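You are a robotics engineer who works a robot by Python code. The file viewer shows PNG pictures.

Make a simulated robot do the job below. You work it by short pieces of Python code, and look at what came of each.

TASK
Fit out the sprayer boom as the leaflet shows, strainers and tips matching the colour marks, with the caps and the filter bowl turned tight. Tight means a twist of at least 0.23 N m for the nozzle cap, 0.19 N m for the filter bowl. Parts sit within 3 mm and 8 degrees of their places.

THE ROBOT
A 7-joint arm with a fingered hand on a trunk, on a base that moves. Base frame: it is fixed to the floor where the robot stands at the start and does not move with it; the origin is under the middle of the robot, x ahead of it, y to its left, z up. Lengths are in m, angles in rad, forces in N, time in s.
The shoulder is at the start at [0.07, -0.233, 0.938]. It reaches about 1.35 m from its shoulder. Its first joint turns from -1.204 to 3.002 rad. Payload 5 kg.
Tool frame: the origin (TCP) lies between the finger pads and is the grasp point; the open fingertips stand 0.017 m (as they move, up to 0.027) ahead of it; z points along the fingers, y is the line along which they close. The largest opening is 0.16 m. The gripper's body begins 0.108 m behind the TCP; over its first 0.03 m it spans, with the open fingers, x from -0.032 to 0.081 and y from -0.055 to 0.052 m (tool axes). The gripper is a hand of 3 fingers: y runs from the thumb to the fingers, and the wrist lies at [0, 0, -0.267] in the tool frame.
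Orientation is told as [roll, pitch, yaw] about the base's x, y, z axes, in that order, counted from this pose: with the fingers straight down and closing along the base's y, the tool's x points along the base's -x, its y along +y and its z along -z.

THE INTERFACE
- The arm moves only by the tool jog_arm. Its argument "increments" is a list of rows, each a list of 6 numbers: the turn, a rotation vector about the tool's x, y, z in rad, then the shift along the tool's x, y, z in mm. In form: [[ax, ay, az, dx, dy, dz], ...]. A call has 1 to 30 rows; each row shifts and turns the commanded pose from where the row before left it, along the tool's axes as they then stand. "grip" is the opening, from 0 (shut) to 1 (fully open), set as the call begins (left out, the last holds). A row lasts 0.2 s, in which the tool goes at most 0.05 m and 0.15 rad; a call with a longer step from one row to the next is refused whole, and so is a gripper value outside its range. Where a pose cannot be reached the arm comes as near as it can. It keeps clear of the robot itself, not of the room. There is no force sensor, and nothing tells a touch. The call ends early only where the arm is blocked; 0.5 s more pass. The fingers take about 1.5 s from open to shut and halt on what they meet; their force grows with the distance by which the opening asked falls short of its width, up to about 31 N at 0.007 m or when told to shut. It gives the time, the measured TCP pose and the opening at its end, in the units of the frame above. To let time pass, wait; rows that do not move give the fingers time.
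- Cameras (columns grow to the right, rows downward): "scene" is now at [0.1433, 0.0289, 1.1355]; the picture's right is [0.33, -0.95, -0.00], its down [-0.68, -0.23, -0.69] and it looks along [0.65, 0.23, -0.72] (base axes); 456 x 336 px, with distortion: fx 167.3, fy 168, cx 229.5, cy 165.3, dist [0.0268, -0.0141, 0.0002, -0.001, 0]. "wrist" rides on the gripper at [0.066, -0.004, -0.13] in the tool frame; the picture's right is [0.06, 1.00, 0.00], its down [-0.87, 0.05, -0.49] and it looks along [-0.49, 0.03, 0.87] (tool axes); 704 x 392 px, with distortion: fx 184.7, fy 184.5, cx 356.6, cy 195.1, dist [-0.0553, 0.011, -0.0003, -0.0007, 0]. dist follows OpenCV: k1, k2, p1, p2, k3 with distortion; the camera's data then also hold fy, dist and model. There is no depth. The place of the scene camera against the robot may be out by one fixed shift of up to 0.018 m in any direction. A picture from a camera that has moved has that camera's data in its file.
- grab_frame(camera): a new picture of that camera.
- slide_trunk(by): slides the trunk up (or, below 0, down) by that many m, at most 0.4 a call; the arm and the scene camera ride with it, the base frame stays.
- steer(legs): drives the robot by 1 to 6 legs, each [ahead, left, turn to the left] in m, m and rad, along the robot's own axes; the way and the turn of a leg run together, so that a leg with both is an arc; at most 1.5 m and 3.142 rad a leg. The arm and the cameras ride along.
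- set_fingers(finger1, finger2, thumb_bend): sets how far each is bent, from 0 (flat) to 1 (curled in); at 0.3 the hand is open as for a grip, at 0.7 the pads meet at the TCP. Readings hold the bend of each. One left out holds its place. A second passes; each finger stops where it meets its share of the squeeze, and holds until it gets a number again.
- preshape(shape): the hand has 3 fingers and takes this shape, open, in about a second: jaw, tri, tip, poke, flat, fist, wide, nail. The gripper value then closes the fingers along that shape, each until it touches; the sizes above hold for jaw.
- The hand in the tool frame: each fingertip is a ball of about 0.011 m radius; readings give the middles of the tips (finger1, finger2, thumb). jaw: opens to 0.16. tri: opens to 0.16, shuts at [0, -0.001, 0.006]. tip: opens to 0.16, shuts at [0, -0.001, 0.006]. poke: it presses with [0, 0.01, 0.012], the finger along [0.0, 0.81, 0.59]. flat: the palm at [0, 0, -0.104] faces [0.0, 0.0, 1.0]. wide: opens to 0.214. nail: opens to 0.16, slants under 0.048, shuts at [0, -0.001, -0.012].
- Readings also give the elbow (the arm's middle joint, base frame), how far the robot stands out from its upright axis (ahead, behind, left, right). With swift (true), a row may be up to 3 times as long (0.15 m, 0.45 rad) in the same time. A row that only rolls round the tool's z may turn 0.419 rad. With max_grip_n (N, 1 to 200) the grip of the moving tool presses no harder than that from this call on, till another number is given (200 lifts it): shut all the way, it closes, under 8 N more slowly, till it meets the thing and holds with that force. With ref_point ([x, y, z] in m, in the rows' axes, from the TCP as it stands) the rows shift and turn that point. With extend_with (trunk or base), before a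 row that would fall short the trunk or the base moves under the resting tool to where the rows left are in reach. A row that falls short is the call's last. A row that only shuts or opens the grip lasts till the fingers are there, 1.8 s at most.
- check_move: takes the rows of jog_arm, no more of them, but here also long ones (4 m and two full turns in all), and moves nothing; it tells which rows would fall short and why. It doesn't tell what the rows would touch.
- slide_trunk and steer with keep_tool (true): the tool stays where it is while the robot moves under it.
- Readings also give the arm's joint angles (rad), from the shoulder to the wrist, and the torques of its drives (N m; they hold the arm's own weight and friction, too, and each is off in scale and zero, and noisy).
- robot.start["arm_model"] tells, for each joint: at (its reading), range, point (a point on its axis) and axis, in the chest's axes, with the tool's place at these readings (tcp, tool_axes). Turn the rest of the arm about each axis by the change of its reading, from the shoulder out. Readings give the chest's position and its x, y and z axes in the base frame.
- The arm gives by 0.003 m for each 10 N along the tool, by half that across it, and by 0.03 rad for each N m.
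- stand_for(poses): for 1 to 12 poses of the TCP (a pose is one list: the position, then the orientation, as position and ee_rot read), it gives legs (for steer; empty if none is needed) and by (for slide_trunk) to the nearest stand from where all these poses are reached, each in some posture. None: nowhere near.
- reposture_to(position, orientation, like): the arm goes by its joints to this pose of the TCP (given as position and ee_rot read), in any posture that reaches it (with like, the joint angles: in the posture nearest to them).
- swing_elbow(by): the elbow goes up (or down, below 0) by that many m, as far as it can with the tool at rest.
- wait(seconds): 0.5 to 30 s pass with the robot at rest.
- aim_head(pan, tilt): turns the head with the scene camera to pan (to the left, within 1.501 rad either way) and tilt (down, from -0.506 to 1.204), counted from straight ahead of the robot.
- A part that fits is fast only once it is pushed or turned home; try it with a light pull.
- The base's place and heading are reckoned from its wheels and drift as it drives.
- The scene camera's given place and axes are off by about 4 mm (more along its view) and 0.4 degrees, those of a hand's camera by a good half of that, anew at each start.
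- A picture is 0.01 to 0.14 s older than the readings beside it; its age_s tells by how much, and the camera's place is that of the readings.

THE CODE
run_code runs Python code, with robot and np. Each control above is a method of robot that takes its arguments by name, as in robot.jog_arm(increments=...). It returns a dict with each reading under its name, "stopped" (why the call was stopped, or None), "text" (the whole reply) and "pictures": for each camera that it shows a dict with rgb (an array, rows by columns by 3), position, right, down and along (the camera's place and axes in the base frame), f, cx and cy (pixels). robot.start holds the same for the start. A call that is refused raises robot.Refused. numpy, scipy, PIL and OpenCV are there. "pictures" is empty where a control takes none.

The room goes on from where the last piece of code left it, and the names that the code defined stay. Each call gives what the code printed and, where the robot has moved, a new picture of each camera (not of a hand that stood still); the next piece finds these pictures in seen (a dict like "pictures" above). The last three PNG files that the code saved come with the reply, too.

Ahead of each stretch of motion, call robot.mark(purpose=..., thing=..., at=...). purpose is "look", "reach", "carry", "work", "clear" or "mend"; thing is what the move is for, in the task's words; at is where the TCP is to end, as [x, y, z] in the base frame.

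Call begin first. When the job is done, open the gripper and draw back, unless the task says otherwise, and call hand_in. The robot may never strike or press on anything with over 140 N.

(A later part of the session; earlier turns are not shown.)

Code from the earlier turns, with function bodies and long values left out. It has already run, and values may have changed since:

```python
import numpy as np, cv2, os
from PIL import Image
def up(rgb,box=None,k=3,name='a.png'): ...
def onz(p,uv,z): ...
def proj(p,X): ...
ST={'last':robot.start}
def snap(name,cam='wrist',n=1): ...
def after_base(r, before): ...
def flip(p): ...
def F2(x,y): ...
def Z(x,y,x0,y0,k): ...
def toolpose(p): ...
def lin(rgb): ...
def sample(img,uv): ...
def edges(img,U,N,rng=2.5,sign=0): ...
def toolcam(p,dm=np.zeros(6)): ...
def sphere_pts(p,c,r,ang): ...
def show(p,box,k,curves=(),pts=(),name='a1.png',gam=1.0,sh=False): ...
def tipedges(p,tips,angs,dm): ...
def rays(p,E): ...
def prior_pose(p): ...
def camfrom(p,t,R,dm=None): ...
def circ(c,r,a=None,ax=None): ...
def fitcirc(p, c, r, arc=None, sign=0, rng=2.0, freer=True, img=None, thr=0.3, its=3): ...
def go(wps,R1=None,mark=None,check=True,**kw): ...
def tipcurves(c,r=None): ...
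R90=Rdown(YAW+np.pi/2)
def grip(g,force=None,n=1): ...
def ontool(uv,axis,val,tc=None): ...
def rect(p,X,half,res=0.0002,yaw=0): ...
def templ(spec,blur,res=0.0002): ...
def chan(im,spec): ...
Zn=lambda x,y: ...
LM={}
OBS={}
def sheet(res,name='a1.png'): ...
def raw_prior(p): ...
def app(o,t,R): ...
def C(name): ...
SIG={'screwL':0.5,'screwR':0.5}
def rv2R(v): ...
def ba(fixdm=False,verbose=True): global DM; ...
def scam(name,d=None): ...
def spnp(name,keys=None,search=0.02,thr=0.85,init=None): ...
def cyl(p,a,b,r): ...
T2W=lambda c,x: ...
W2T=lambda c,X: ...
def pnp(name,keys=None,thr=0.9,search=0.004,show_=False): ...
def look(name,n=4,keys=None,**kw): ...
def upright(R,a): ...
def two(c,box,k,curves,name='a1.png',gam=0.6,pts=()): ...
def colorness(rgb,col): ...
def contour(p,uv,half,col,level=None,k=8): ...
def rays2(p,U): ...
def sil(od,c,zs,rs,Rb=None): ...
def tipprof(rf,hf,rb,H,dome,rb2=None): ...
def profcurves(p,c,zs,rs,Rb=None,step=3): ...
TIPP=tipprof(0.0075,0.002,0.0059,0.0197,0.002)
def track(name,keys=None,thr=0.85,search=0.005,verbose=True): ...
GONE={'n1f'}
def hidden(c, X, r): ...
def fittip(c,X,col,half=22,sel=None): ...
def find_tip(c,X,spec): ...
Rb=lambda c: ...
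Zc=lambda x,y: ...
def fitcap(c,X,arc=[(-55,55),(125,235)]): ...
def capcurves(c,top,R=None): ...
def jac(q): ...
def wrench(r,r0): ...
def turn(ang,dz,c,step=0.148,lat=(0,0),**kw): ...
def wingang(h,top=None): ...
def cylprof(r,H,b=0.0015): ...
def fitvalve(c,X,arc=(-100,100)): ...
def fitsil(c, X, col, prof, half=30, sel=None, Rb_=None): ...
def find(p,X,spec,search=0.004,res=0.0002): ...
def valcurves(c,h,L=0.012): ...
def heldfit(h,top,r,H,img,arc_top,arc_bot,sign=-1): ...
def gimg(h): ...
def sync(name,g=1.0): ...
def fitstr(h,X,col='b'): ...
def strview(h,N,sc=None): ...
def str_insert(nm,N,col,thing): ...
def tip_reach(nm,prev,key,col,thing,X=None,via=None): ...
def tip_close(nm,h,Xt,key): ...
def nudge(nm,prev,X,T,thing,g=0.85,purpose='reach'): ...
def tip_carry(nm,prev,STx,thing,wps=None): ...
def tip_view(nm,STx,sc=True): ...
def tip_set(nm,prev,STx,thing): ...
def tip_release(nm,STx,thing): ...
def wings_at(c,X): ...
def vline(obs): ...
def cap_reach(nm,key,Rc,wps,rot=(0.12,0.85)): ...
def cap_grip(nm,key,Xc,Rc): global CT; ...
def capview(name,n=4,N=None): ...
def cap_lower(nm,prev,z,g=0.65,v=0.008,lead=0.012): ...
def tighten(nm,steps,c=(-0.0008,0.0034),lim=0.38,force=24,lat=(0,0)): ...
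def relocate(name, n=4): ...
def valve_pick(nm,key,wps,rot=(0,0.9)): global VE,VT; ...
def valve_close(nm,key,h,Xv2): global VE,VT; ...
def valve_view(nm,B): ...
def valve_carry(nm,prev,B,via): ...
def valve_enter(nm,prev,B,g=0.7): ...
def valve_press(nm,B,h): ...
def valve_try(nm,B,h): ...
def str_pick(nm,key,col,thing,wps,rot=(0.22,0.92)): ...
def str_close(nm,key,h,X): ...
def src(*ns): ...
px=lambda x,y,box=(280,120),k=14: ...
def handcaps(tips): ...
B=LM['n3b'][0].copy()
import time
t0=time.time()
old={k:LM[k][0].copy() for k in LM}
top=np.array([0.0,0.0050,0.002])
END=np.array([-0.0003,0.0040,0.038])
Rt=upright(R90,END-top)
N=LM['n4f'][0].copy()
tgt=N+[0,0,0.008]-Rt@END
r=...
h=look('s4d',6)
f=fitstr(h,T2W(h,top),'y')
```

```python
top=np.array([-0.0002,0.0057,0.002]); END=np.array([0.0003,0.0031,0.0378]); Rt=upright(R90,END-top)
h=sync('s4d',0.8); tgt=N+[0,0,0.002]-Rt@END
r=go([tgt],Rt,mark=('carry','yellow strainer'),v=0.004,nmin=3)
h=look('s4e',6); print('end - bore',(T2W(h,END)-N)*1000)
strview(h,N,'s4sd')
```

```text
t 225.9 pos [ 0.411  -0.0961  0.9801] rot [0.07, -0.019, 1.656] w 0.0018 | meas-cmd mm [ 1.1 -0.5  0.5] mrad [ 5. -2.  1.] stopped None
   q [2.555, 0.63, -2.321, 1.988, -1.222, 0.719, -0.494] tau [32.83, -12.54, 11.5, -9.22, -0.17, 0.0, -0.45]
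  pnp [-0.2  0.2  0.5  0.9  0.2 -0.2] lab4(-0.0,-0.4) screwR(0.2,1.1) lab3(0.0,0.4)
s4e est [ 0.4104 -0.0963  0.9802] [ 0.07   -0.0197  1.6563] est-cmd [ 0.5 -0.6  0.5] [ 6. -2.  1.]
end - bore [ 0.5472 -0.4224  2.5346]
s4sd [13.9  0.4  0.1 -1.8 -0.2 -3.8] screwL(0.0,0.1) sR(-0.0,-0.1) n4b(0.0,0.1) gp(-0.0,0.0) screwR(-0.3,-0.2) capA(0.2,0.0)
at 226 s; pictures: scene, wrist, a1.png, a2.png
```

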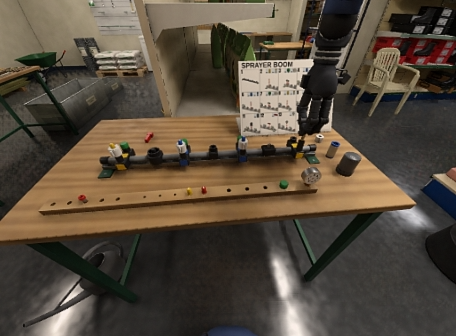

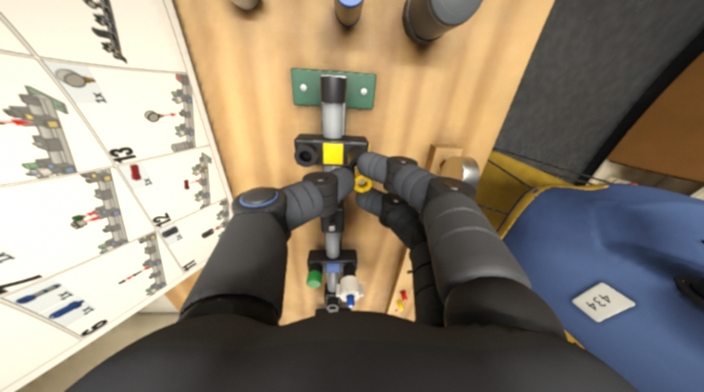

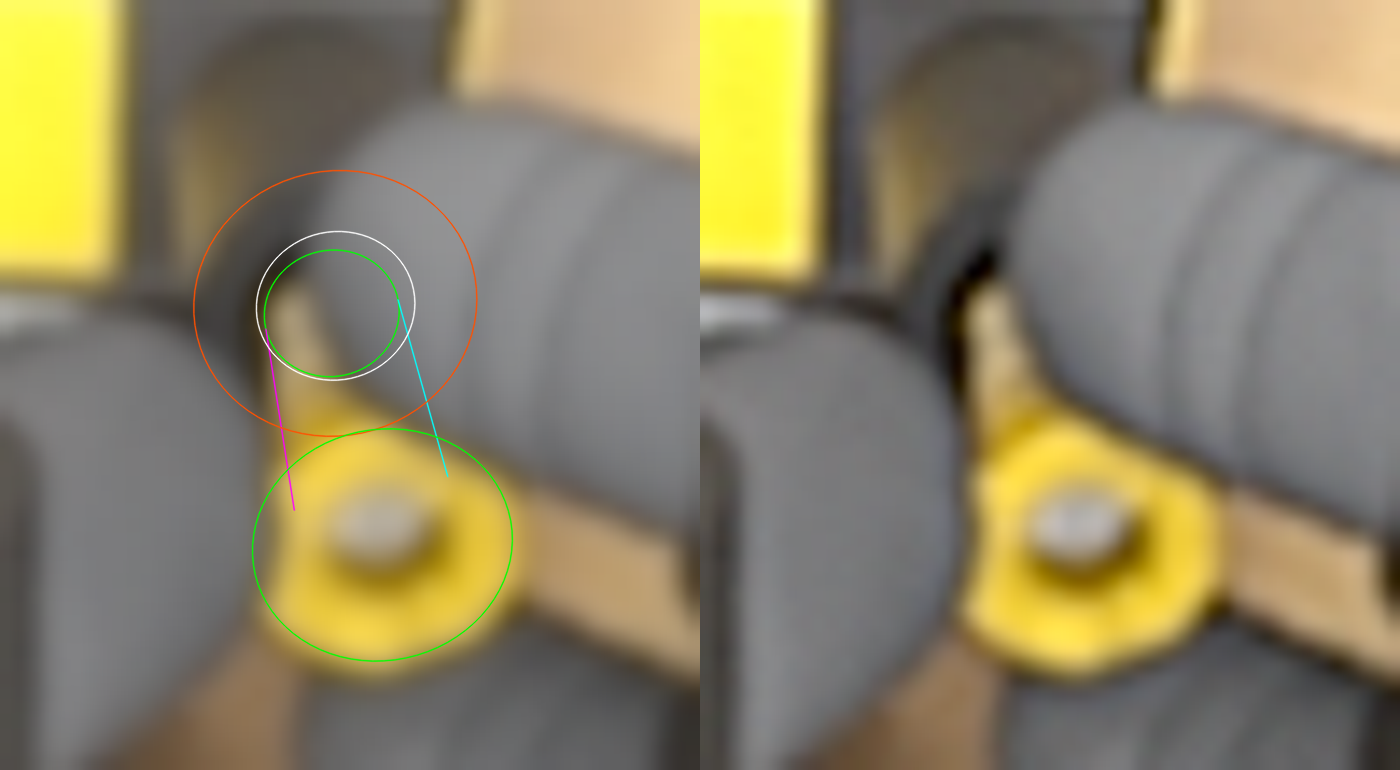

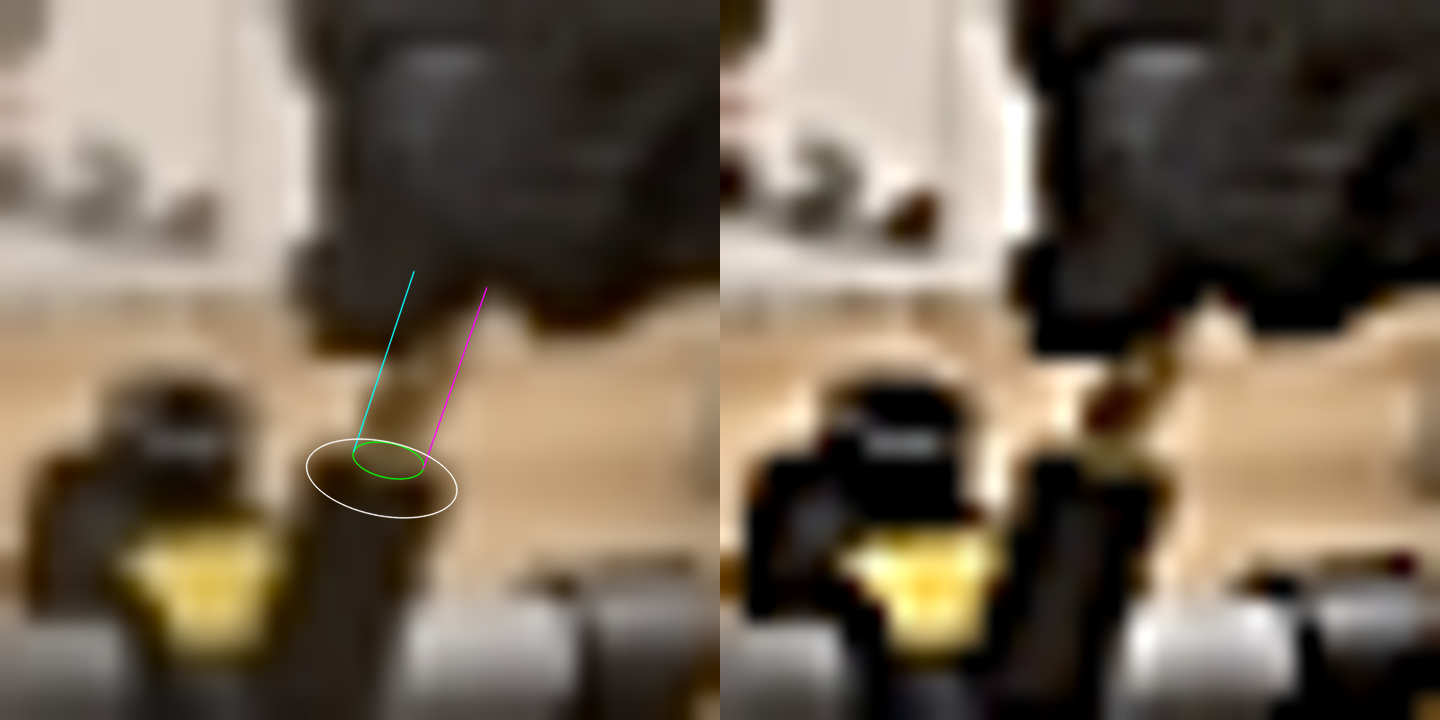

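```python
sync('s4e',0.45); f=str_insert('s4',N,'y','yellow strainer')
```

```text
t 227.1 pos [ 0.4114 -0.0946  0.97  ] rot [0.071, -0.008, 1.655] w 0.0018 | meas-cmd mm [ 1.5  1.  -0.6] mrad [-6. -2. -0.] stopped None
   q [2.543, 0.63, -2.321, 1.997, -1.218, 0.702, -0.485] tau [32.63, -11.68, 11.58, -8.9, -0.14, -0.08, -0.42]
  pnp [-1.2  0.1  0.6  1.   0.3  0.1] lab4(-0.0,-0.5) screwR(0.2,0.9) lab3(0.1,0.5)
s4f est [ 0.4096 -0.0948  0.9705] [ 0.072  -0.0106  1.6557] est-cmd [-0.3  0.8 -0.1] [-3. -1.  0.]
end - bore [-0.2896  0.7109 -7.1033]
top [-0.0003  0.0058  0.002 ] [-0.0002  0.0057  0.002 ]
t 228.4 pos [ 0.4095 -0.0961  0.9579] rot [0.071, -0.008, 1.655] w 0.0021 | meas-cmd mm [-0.4 -0.5  1.8] mrad [-6. -2. -0.] stopped None
   q [2.531, 0.634, -2.328, 2.005, -1.203, 0.684, -0.475] tau [30.05, -11.97, 10.17, -8.24, 0.22, -0.39, -0.41]
t 229.5 pos [ 0.4109 -0.0957  0.9551] rot [0.071, -0.008, 1.655] w 0.0235 | meas-cmd mm [ 1.  -0.1 -1. ] mrad [-6. -2. -0.] stopped None
   q [2.529, 0.634, -2.33, 2.009, -1.199, 0.681, -0.473] tau [33.65, -12.36, 11.57, -9.11, -0.18, -0.11, -0.47]
   tips [[0.0154, 0.0231, 0.0073], [-0.0147, 0.0234, 0.0076], [0.0006, -0.0241, 0.0051]] [0.64, 0.63, 0.64]
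  pnp [-1.2  0.8  0.7  0.5  0.2  0.3] screwR(0.1,0.1) lab3(0.1,0.2)
s4g est [ 0.4097 -0.0952  0.9558] [ 0.0715 -0.0092  1.6554] est-cmd [-0.2  0.5 -0.3] [-5. -1.  0.]
seated top - tube [-0.6208  2.5215  8.    ] 0.007333482194044139 0.16788060081213685
at 230 s; pictures: scene, wrist, a1.png, a2.png
```

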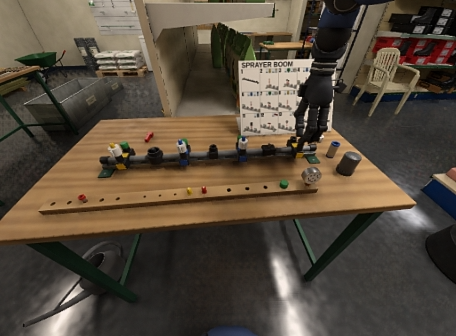

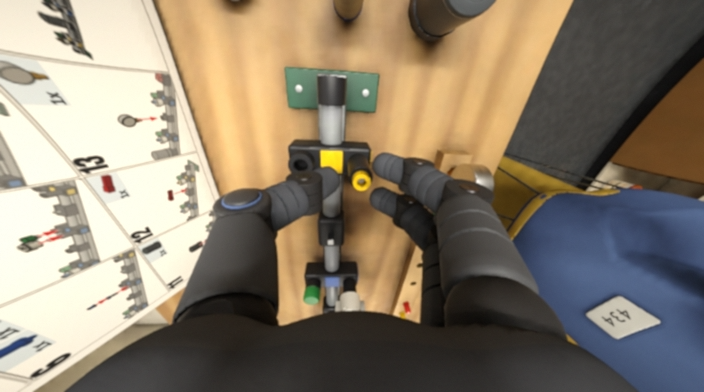

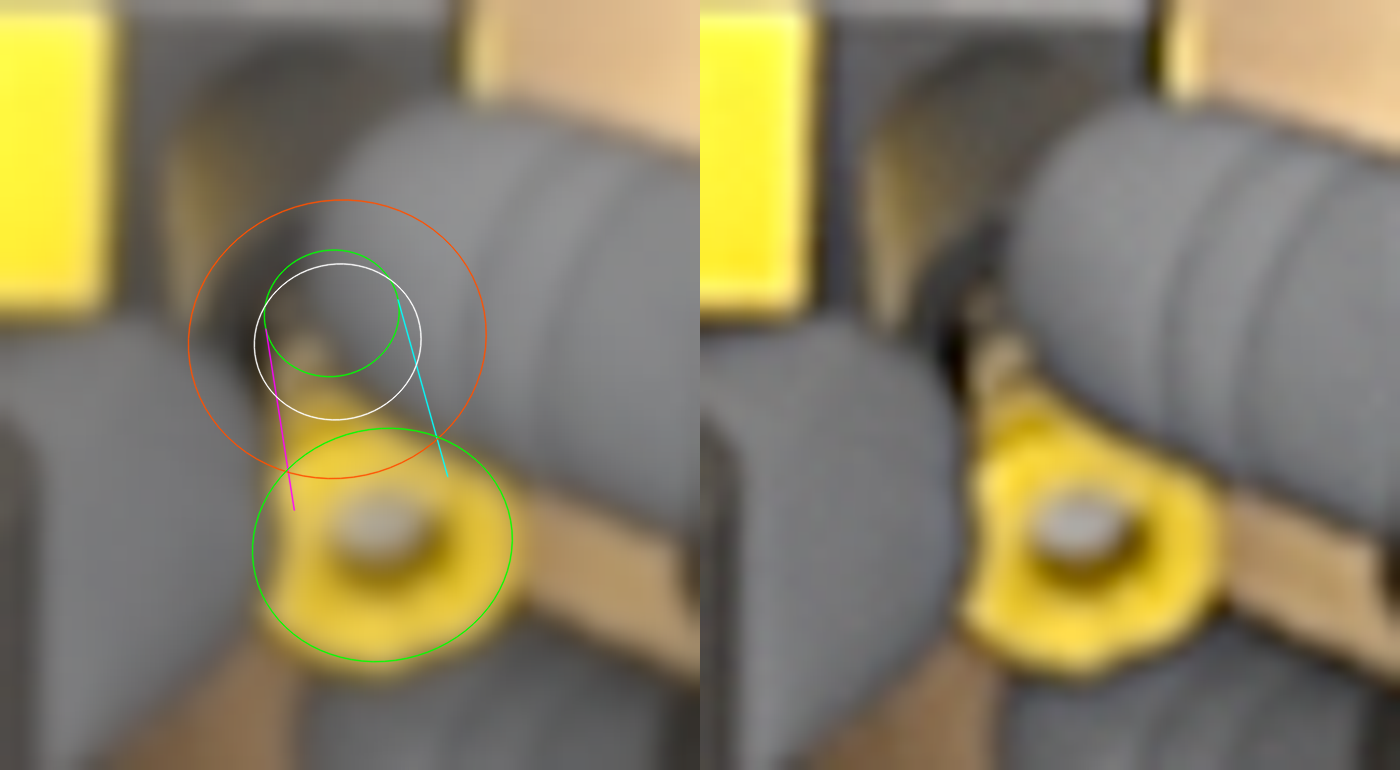

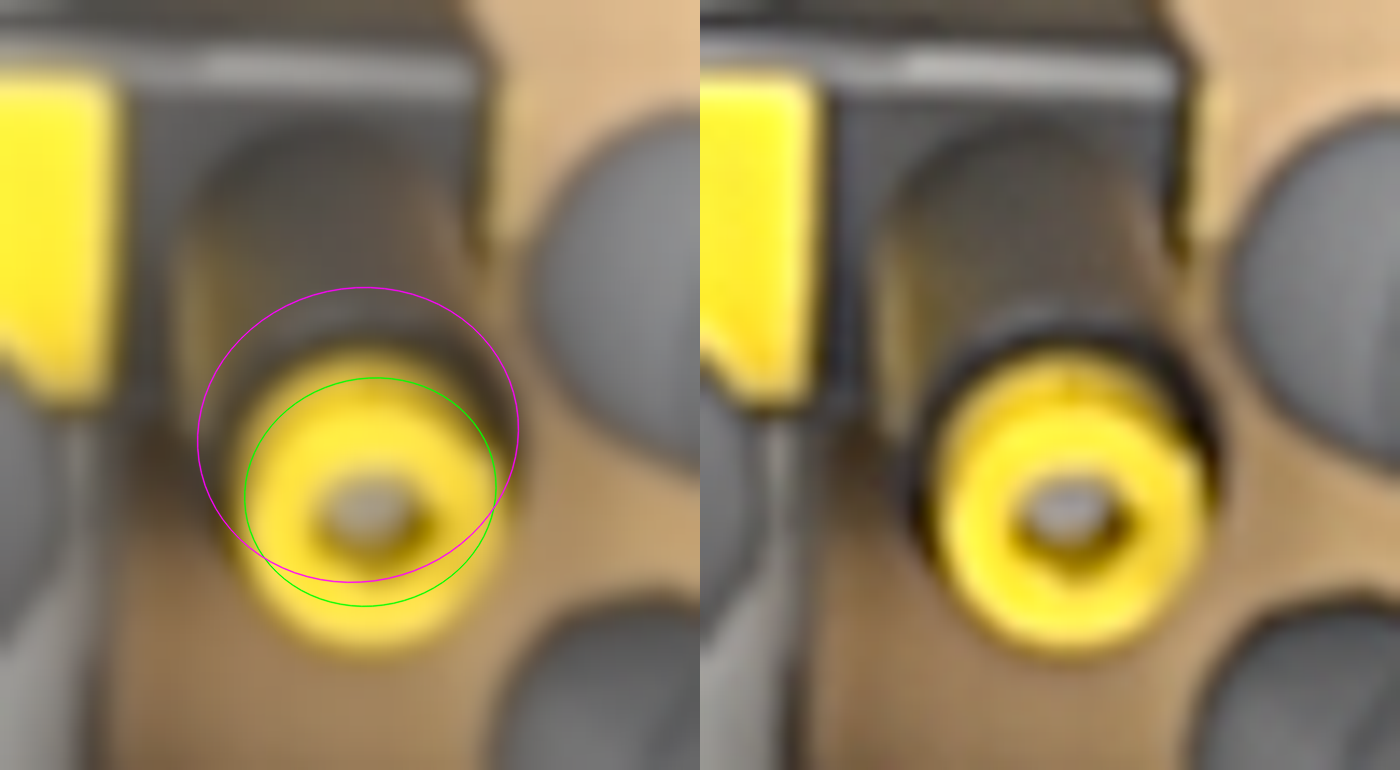

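```python
ims=[]
for n,k in(('n1f_','n1f'),('s2g','n2f'),('s3g','n3f'),('s4g','n4f')):
    c=C(n); X=LM[k][0]; u=proj(c,X)[0]; print(n,W2T(c,X)*1000,u)
    ims.append(show(c,(u[0]-16,u[1]-30,u[0]+16,u[1]+24),12,[proj(c,circ(X+[0,0,0.008],0.0075)),proj(c,circ(X,0.01))],name=None,gam=0.6,sh=True))
Image.fromarray(np.hstack(ims)).save('a1.png')
snap('s4se','scene',n=8); c=scam('s4se',spnp('s4se',search=0.005)); u=proj(c,N)[0]
two(c,(u[0]-15,u[1]-18,u[0]+15,u[1]+12),24,[proj(c,circ(N+[0,0,0.008],0.0075)),proj(c,circ(N,0.01))],name='a2.png',gam=0.7)
h=look('s4g2',6,thr=0.8)
```

```text
n1f_ [-0.4605  5.2182 16.2606] [360.8221 176.7316]
s2g [-0.3439  4.5649 16.8509] [360.0724 176.2938]
s3g [-0.2634  4.2163 16.9903] [359.6789 176.1225]
s4g [ 0.401   4.5351 16.0346] [360.1182 175.8836]
s4se [13.4  2.6 -0.9 -2.9 -1.9 -7. ] screwL(0.0,0.1) sR(0.0,-0.0) n4b(0.1,-0.0) gp(-0.2,-0.1) screwR(-0.0,0.1)
  pnp [-1.2  0.8  0.8  0.5  0.2  0.3] screwR(0.1,0.1) lab3(0.1,0.2)
s4g2 est [ 0.4097 -0.0951  0.9558] [ 0.0715 -0.0092  1.6554] est-cmd [-0.2  0.5 -0.3] [-5. -1.  0.]
at 230 s; pictures: a1.png, a2.png
```

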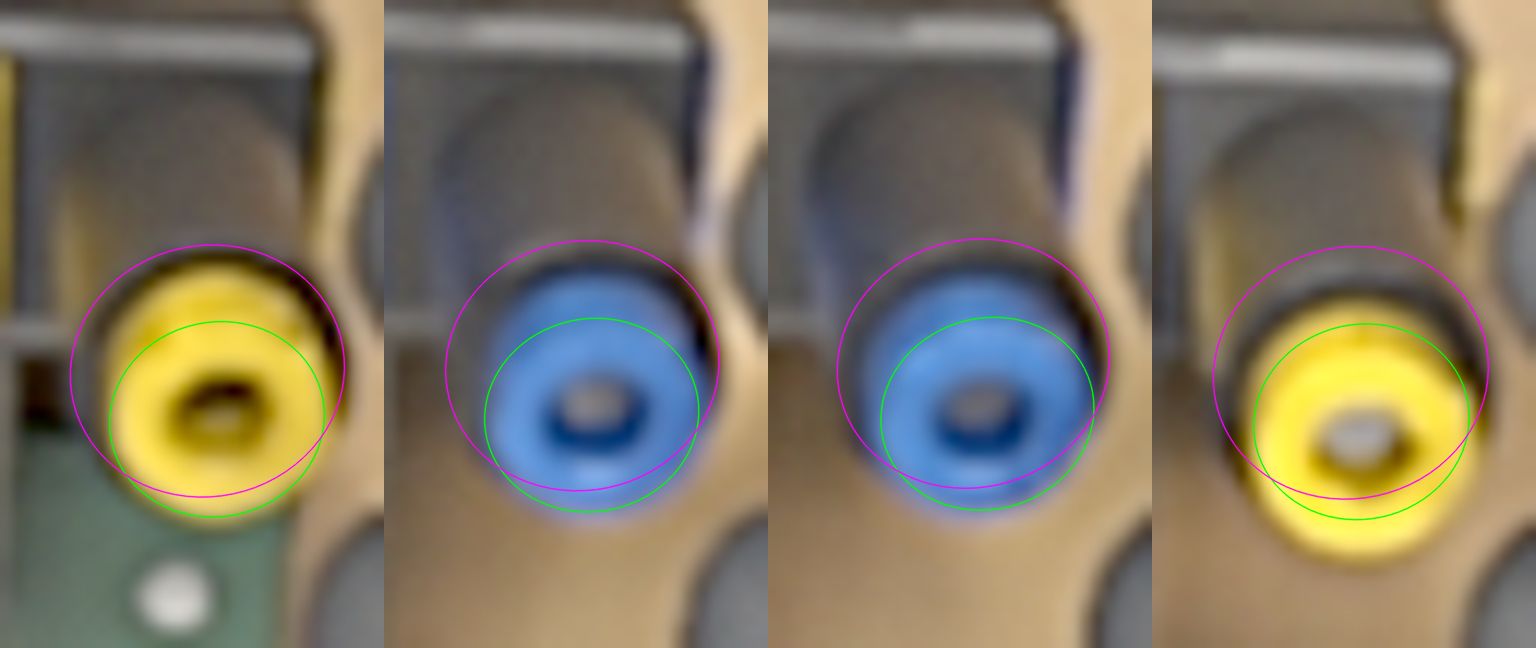

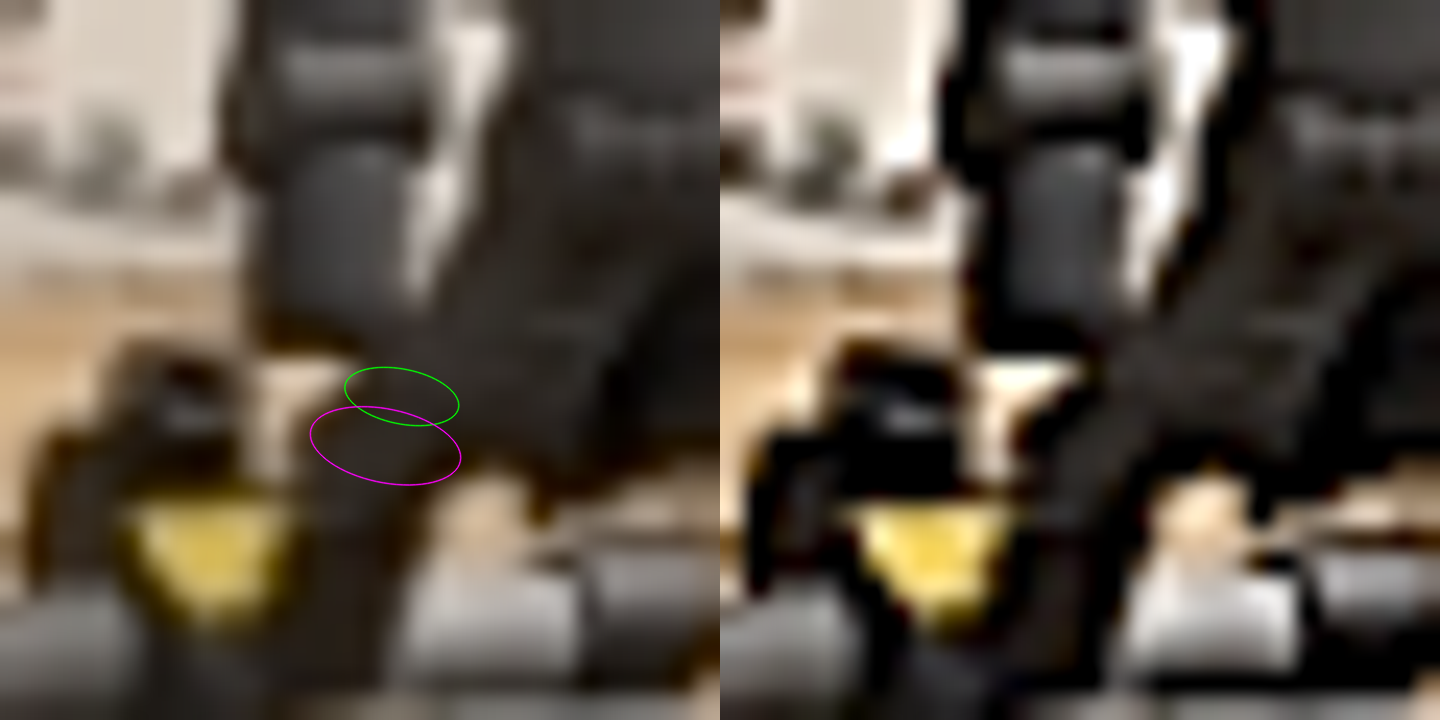

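```python
SIG['screwR']=1.2
ST4=N+np.array([-0.0004,0.0006,0.008])
c=C('t3d'); Xy=np.array([0.2416,0.265,0.8711]); v0=proj(c,Xy+[0,0,0.008])[0][1]
c=C('t3b'); Xy2,U,e=fittip(c,Xy,'y',sel=lambda U:U[:,1]<proj(c,Xy+[0,0,0.008])[0][1]+1); Xy2=Xy2-(np.array([0.2397,0.3088,0.8711])-np.array([0.2375,0.3075,0.8711])); print(Xy2,e)
h,Xt=tip_reach('t4','s4g','tB1','y','yellow tip',X=np.r_[(Xy[:2]+Xy2[:2])/2,0.8711],via=np.array([0.275,0.08,0.99]))
```

```text
[0.2392 0.2651 0.8711] 0.14044788348395745
t 233.0 pos [0.2436 0.2575 0.918 ] rot [0.004, -0.004, 1.651] w 0.0212 | meas-cmd mm [ 1.8 -0.3  0.3] mrad [ 4.  4. -5.] stopped None
   q [2.4, 0.188, -1.878, 2.201, -0.951, 0.572, 0.412] tau [31.49, 7.51, 10.02, -8.94, -0.07, -0.18, -0.39]
  pnp [ 0.9 -0.6  0.  -1.4  0.1  0.5] gp(-0.3,0.1) val2(0.4,-0.2)
t4a est [0.2438 0.257  0.9176] [ 0.0043 -0.003   1.6518] est-cmd [ 2.  -0.8 -0.1] [ 3.  5. -4.]
[0.2414 0.2663 0.8711] 0.46218818598955447 [0.2404 0.265  0.8711]
t 234.2 pos [0.2421 0.2575 0.8892] rot [-0.001, 0.003, 1.653] w 0.017 | meas-cmd mm [-0.7 -1.6 -0.5] mrad [-3. -1. -3.] stopped None
   q [2.375, 0.161, -1.906, 2.215, -0.934, 0.518, 0.428] tau [32.9, 8.43, 10.16, -8.21, -0.07, -0.25, -0.39]
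  pnp [ 1.5  0.8 -0.1 -3.4  0.4  1.3] gp(-0.2,0.2) val2(0.2,-0.4)
t4b est [0.2435 0.258  0.8895] [-0.0009  0.0072  1.6541] est-cmd [ 0.7 -1.1 -0.2] [-7. -1. -2.]
[0.2413 0.2656 0.8711] 0.2725271879939979 in hand [-7.9147  1.5713 18.3213]
at 234 s; pictures: scene, wrist, a1.png
```

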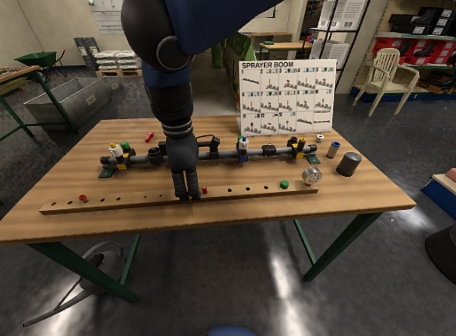

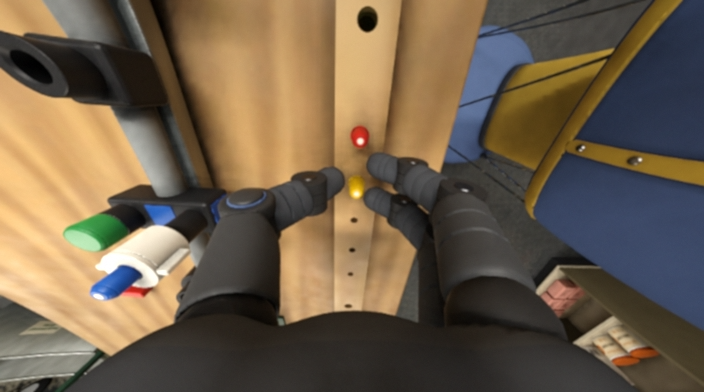

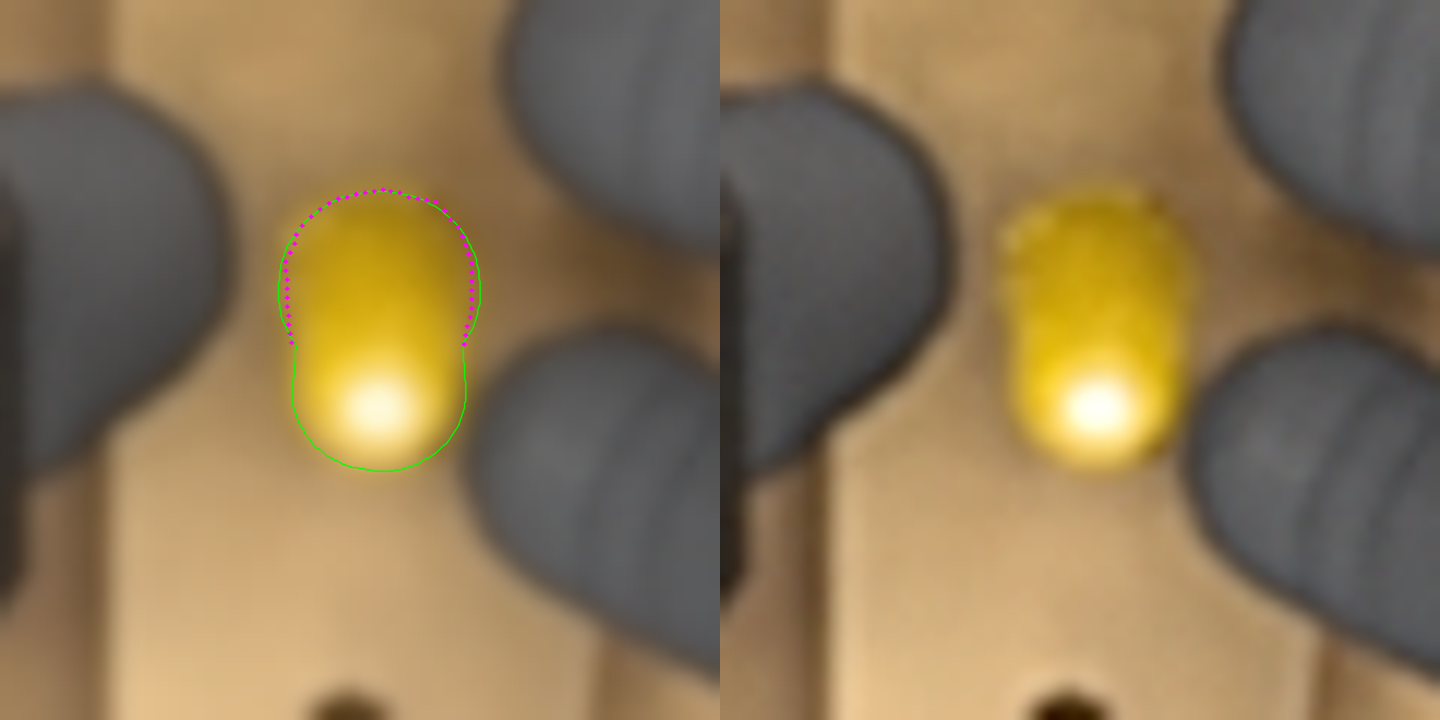

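```python
h=tip_close('t4',h,Xt,'tB1'); TB=W2T(h,Xt); print('TB',TB*1000)
```

```text
t 235.3 pos [0.2422 0.258  0.8897] rot [-0.003, 0.003, 1.653] w 0.0043 | meas-cmd mm [-0.6 -1.1  0. ] mrad [-3. -3. -3.] stopped None
   q [2.377, 0.161, -1.906, 2.215, -0.934, 0.518, 0.428] tau [31.98, 7.78, 9.51, -8.15, -0.21, -0.23, -0.38]
   tips [[0.0146, 0.0094, 0.0051], [-0.0149, 0.0154, 0.0073], [-0.0002, -0.0154, 0.0051]] [0.71, 0.68, 0.68]
  pnp [ 1.5  0.7 -0.2 -2.9  0.4  1.2] gp(-0.2,0.2) val2(0.2,-0.4)
t4d est [0.2436 0.2584 0.8899] [-0.0023  0.0064  1.6539] est-cmd [ 0.8 -0.7  0.2] [-6. -3. -2.]
TB [-7.5102  1.729  18.7775]
at 235 s; pictures: scene, wrist, a1.png
```

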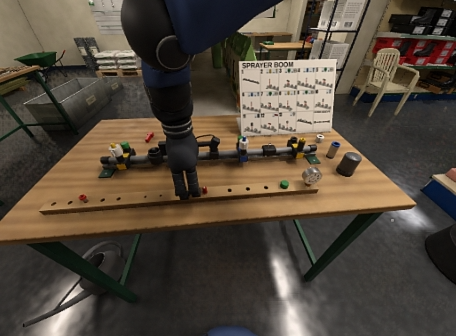

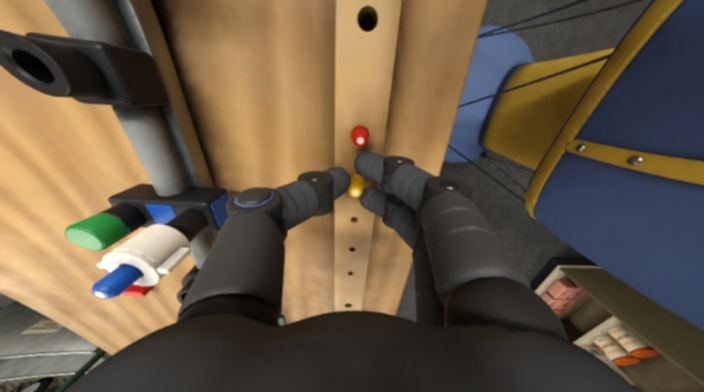

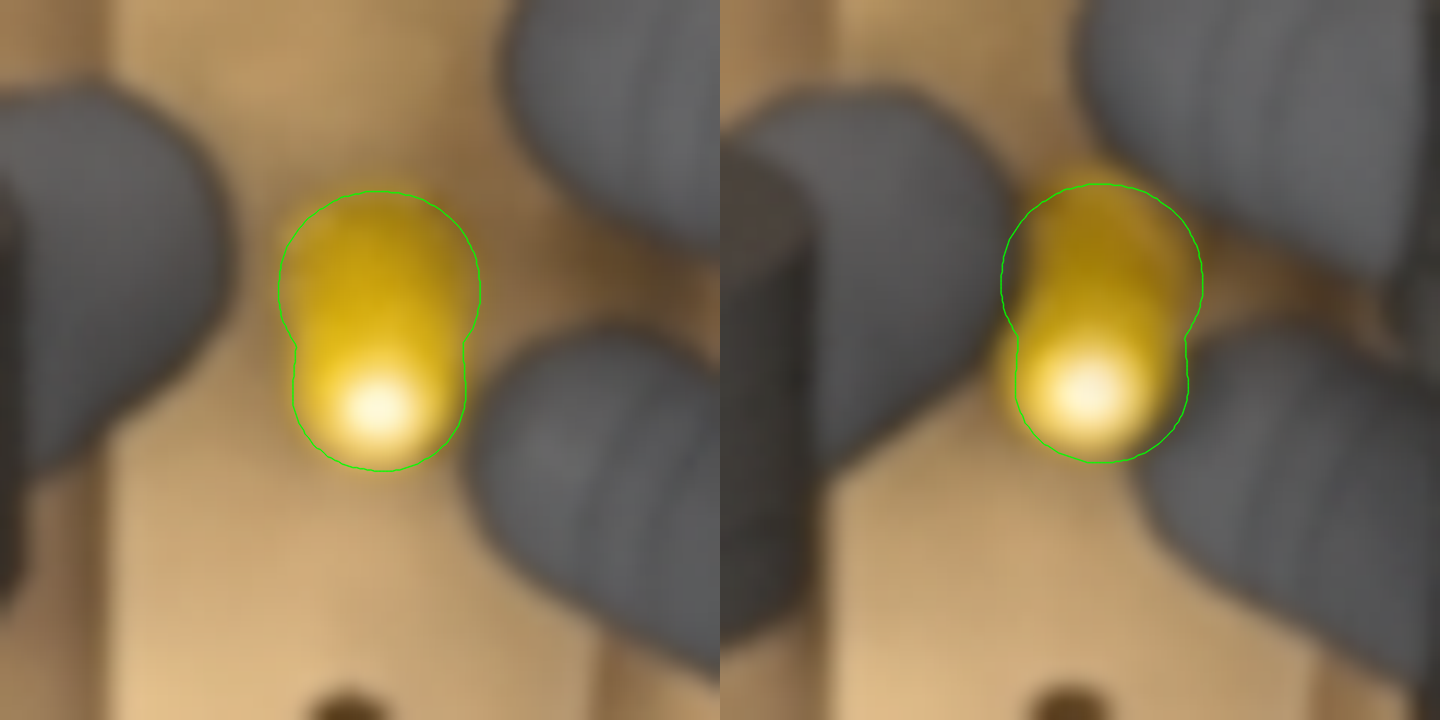

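```python
r=robot.wait(seconds=0.5); ST['last']=r; print(r['fingertips'])
h=look('t4d2',4); show(h,(325,160,385,220),12,profcurves(h,T2W(h,TB),*TIPP),name='a3.png',gam=0.8)
tp=np.array(r['fingertips']); print(np.linalg.norm(tp[1]-tp[2]))
if np.linalg.norm(tp[1]-tp[2])<0.0315:
    TB=np.array([-0.0072,0.0007,0.0186])
    h=tip_carry('t4e','t4d2',ST4,'yellow tip',wps=[np.array([0.30,0.06,1.0])]); print(ST['last']['fingertips'])
```

```text
[[0.0153, 0.0087, 0.0051], [-0.0151, 0.013, 0.0055], [0.0001, -0.0123, 0.0049]]
  pnp [ 1.5  0.7 -0.2 -3.   0.4  1.2] gp(-0.2,0.2) val2(0.2,-0.4)
t4d2 est [0.2435 0.2584 0.8898] [-0.0023  0.0067  1.6539] est-cmd [ 0.7 -0.7  0.1] [-6. -3. -2.]
0.02952100946783494
t 240.3 pos [ 0.4062 -0.1011  0.9789] rot [-0.002, 0.0, 1.655] w 0.0003 | meas-cmd mm [1.2 1.3 0.2] mrad [ 0. -2. -1.] stopped None
   q [2.576, 0.665, -2.309, 2.047, -1.211, 0.639, -0.452] tau [31.74, -13.25, 11.56, -9.68, -0.18, -0.18, -0.48]
  drop screwR [-0.1  1.3]
  pnp [ 0.1 -0.4  0.3  0.6 -0.  -0.4] n4b(0.3,0.0) lab4(-0.2,-0.3) lab3(-0.2,0.4)
t4e est [ 0.4054 -0.1014  0.9791] [-0.0013 -0.001   1.6542] est-cmd [0.4 1.  0.4] [ 1. -1. -2.]
base - strainer [ 0.4235  0.9926 12.3826]
t4eS [13.9  0.  -0.  -1.4 -0.5 -3.8] screwL(0.1,0.0) sR(-0.0,-0.0) n4b(0.1,0.0) gp(-0.0,0.0) screwR(-0.3,-0.2) capA(0.2,0.1)
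[[0.0145, 0.0072, 0.0054], [-0.0152, 0.0077, 0.005], [0.0006, -0.0081, 0.0037]]
at 240 s; pictures: scene, wrist, a3.png, a1.png, a2.png
```

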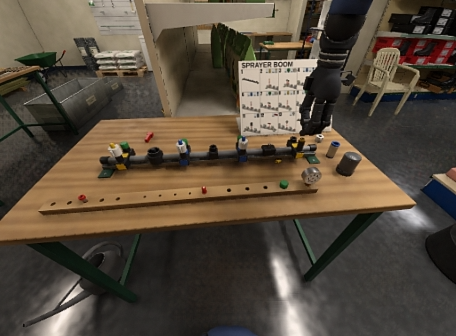

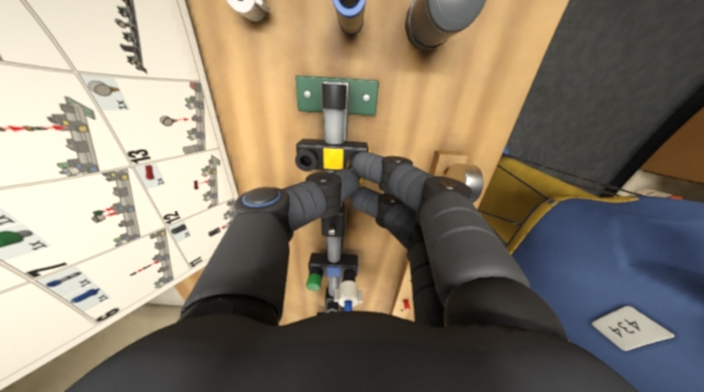

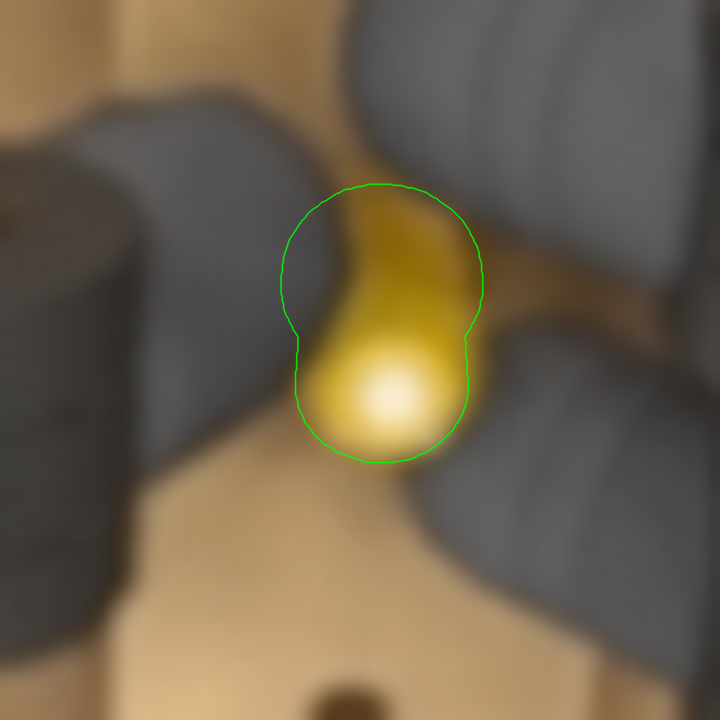

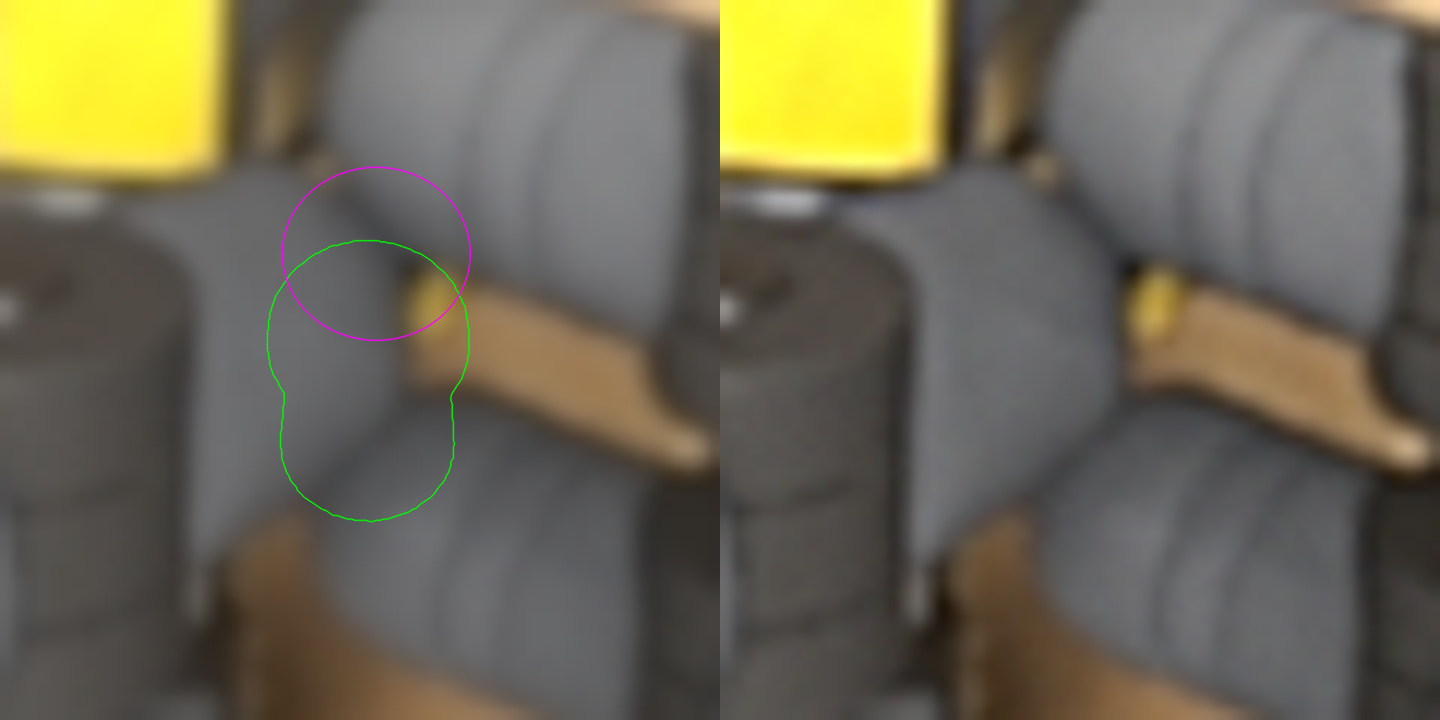

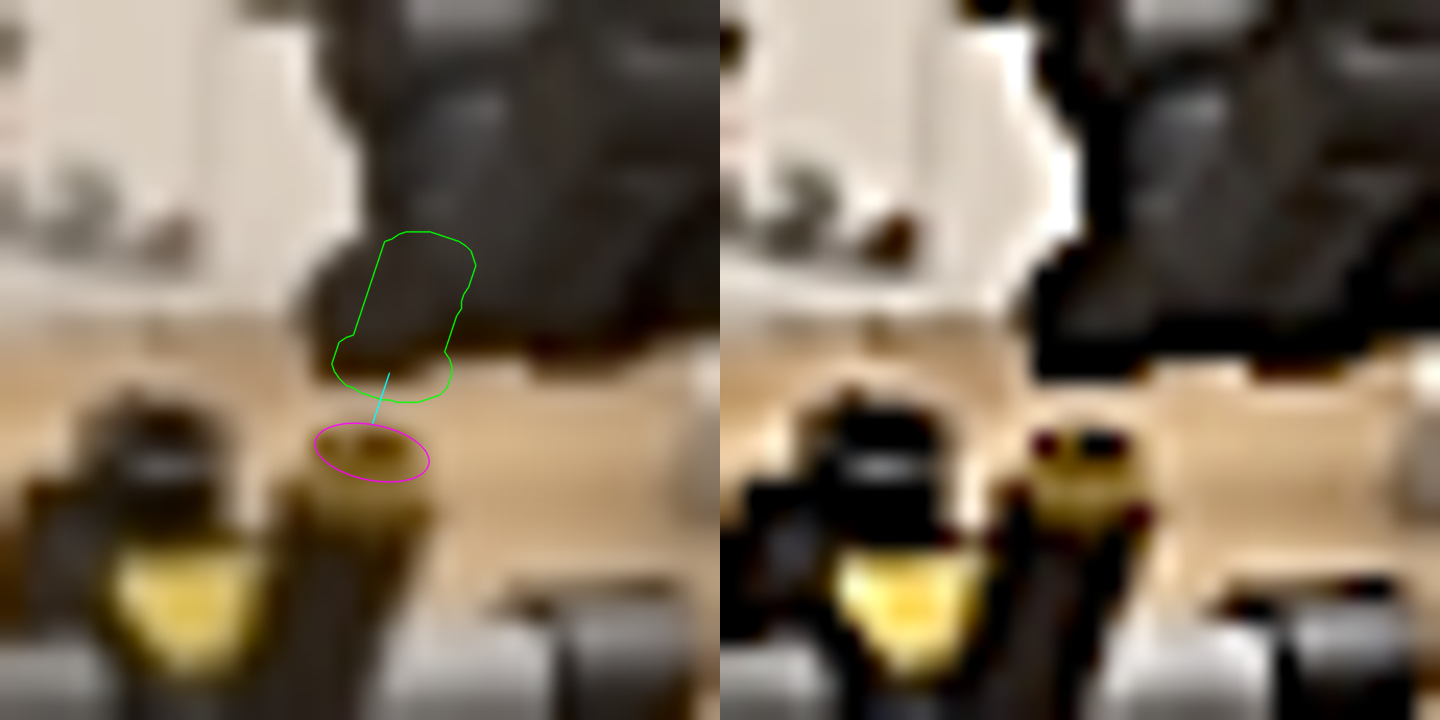

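```python
snap('d1','scene',n=16); c=scam('d1',spnp('d1',search=0.005))
show(c,(250,135,310,180),20,name='a1.png',gam=0.8,sh=True)
up(h['rgb'],(300,150,460,330),6,'a2.png')
up(c['rgb'],(80,100,380,230),4.5,'a3.png')
print(onz(c,np.array([279.,161.]),0.857))
```

```text
d1 [14.1 -0.6  0.2 -1.  -0.1 -3.1] screwL(0.1,0.0) sR(-0.0,-0.0) n4b(0.0,0.0) screwR(-0.3,-0.2) capA(0.2,0.1)
[ 0.3961 -0.0347  0.857 ]
at 240 s; pictures: a1.png, a2.png, a3.png
```

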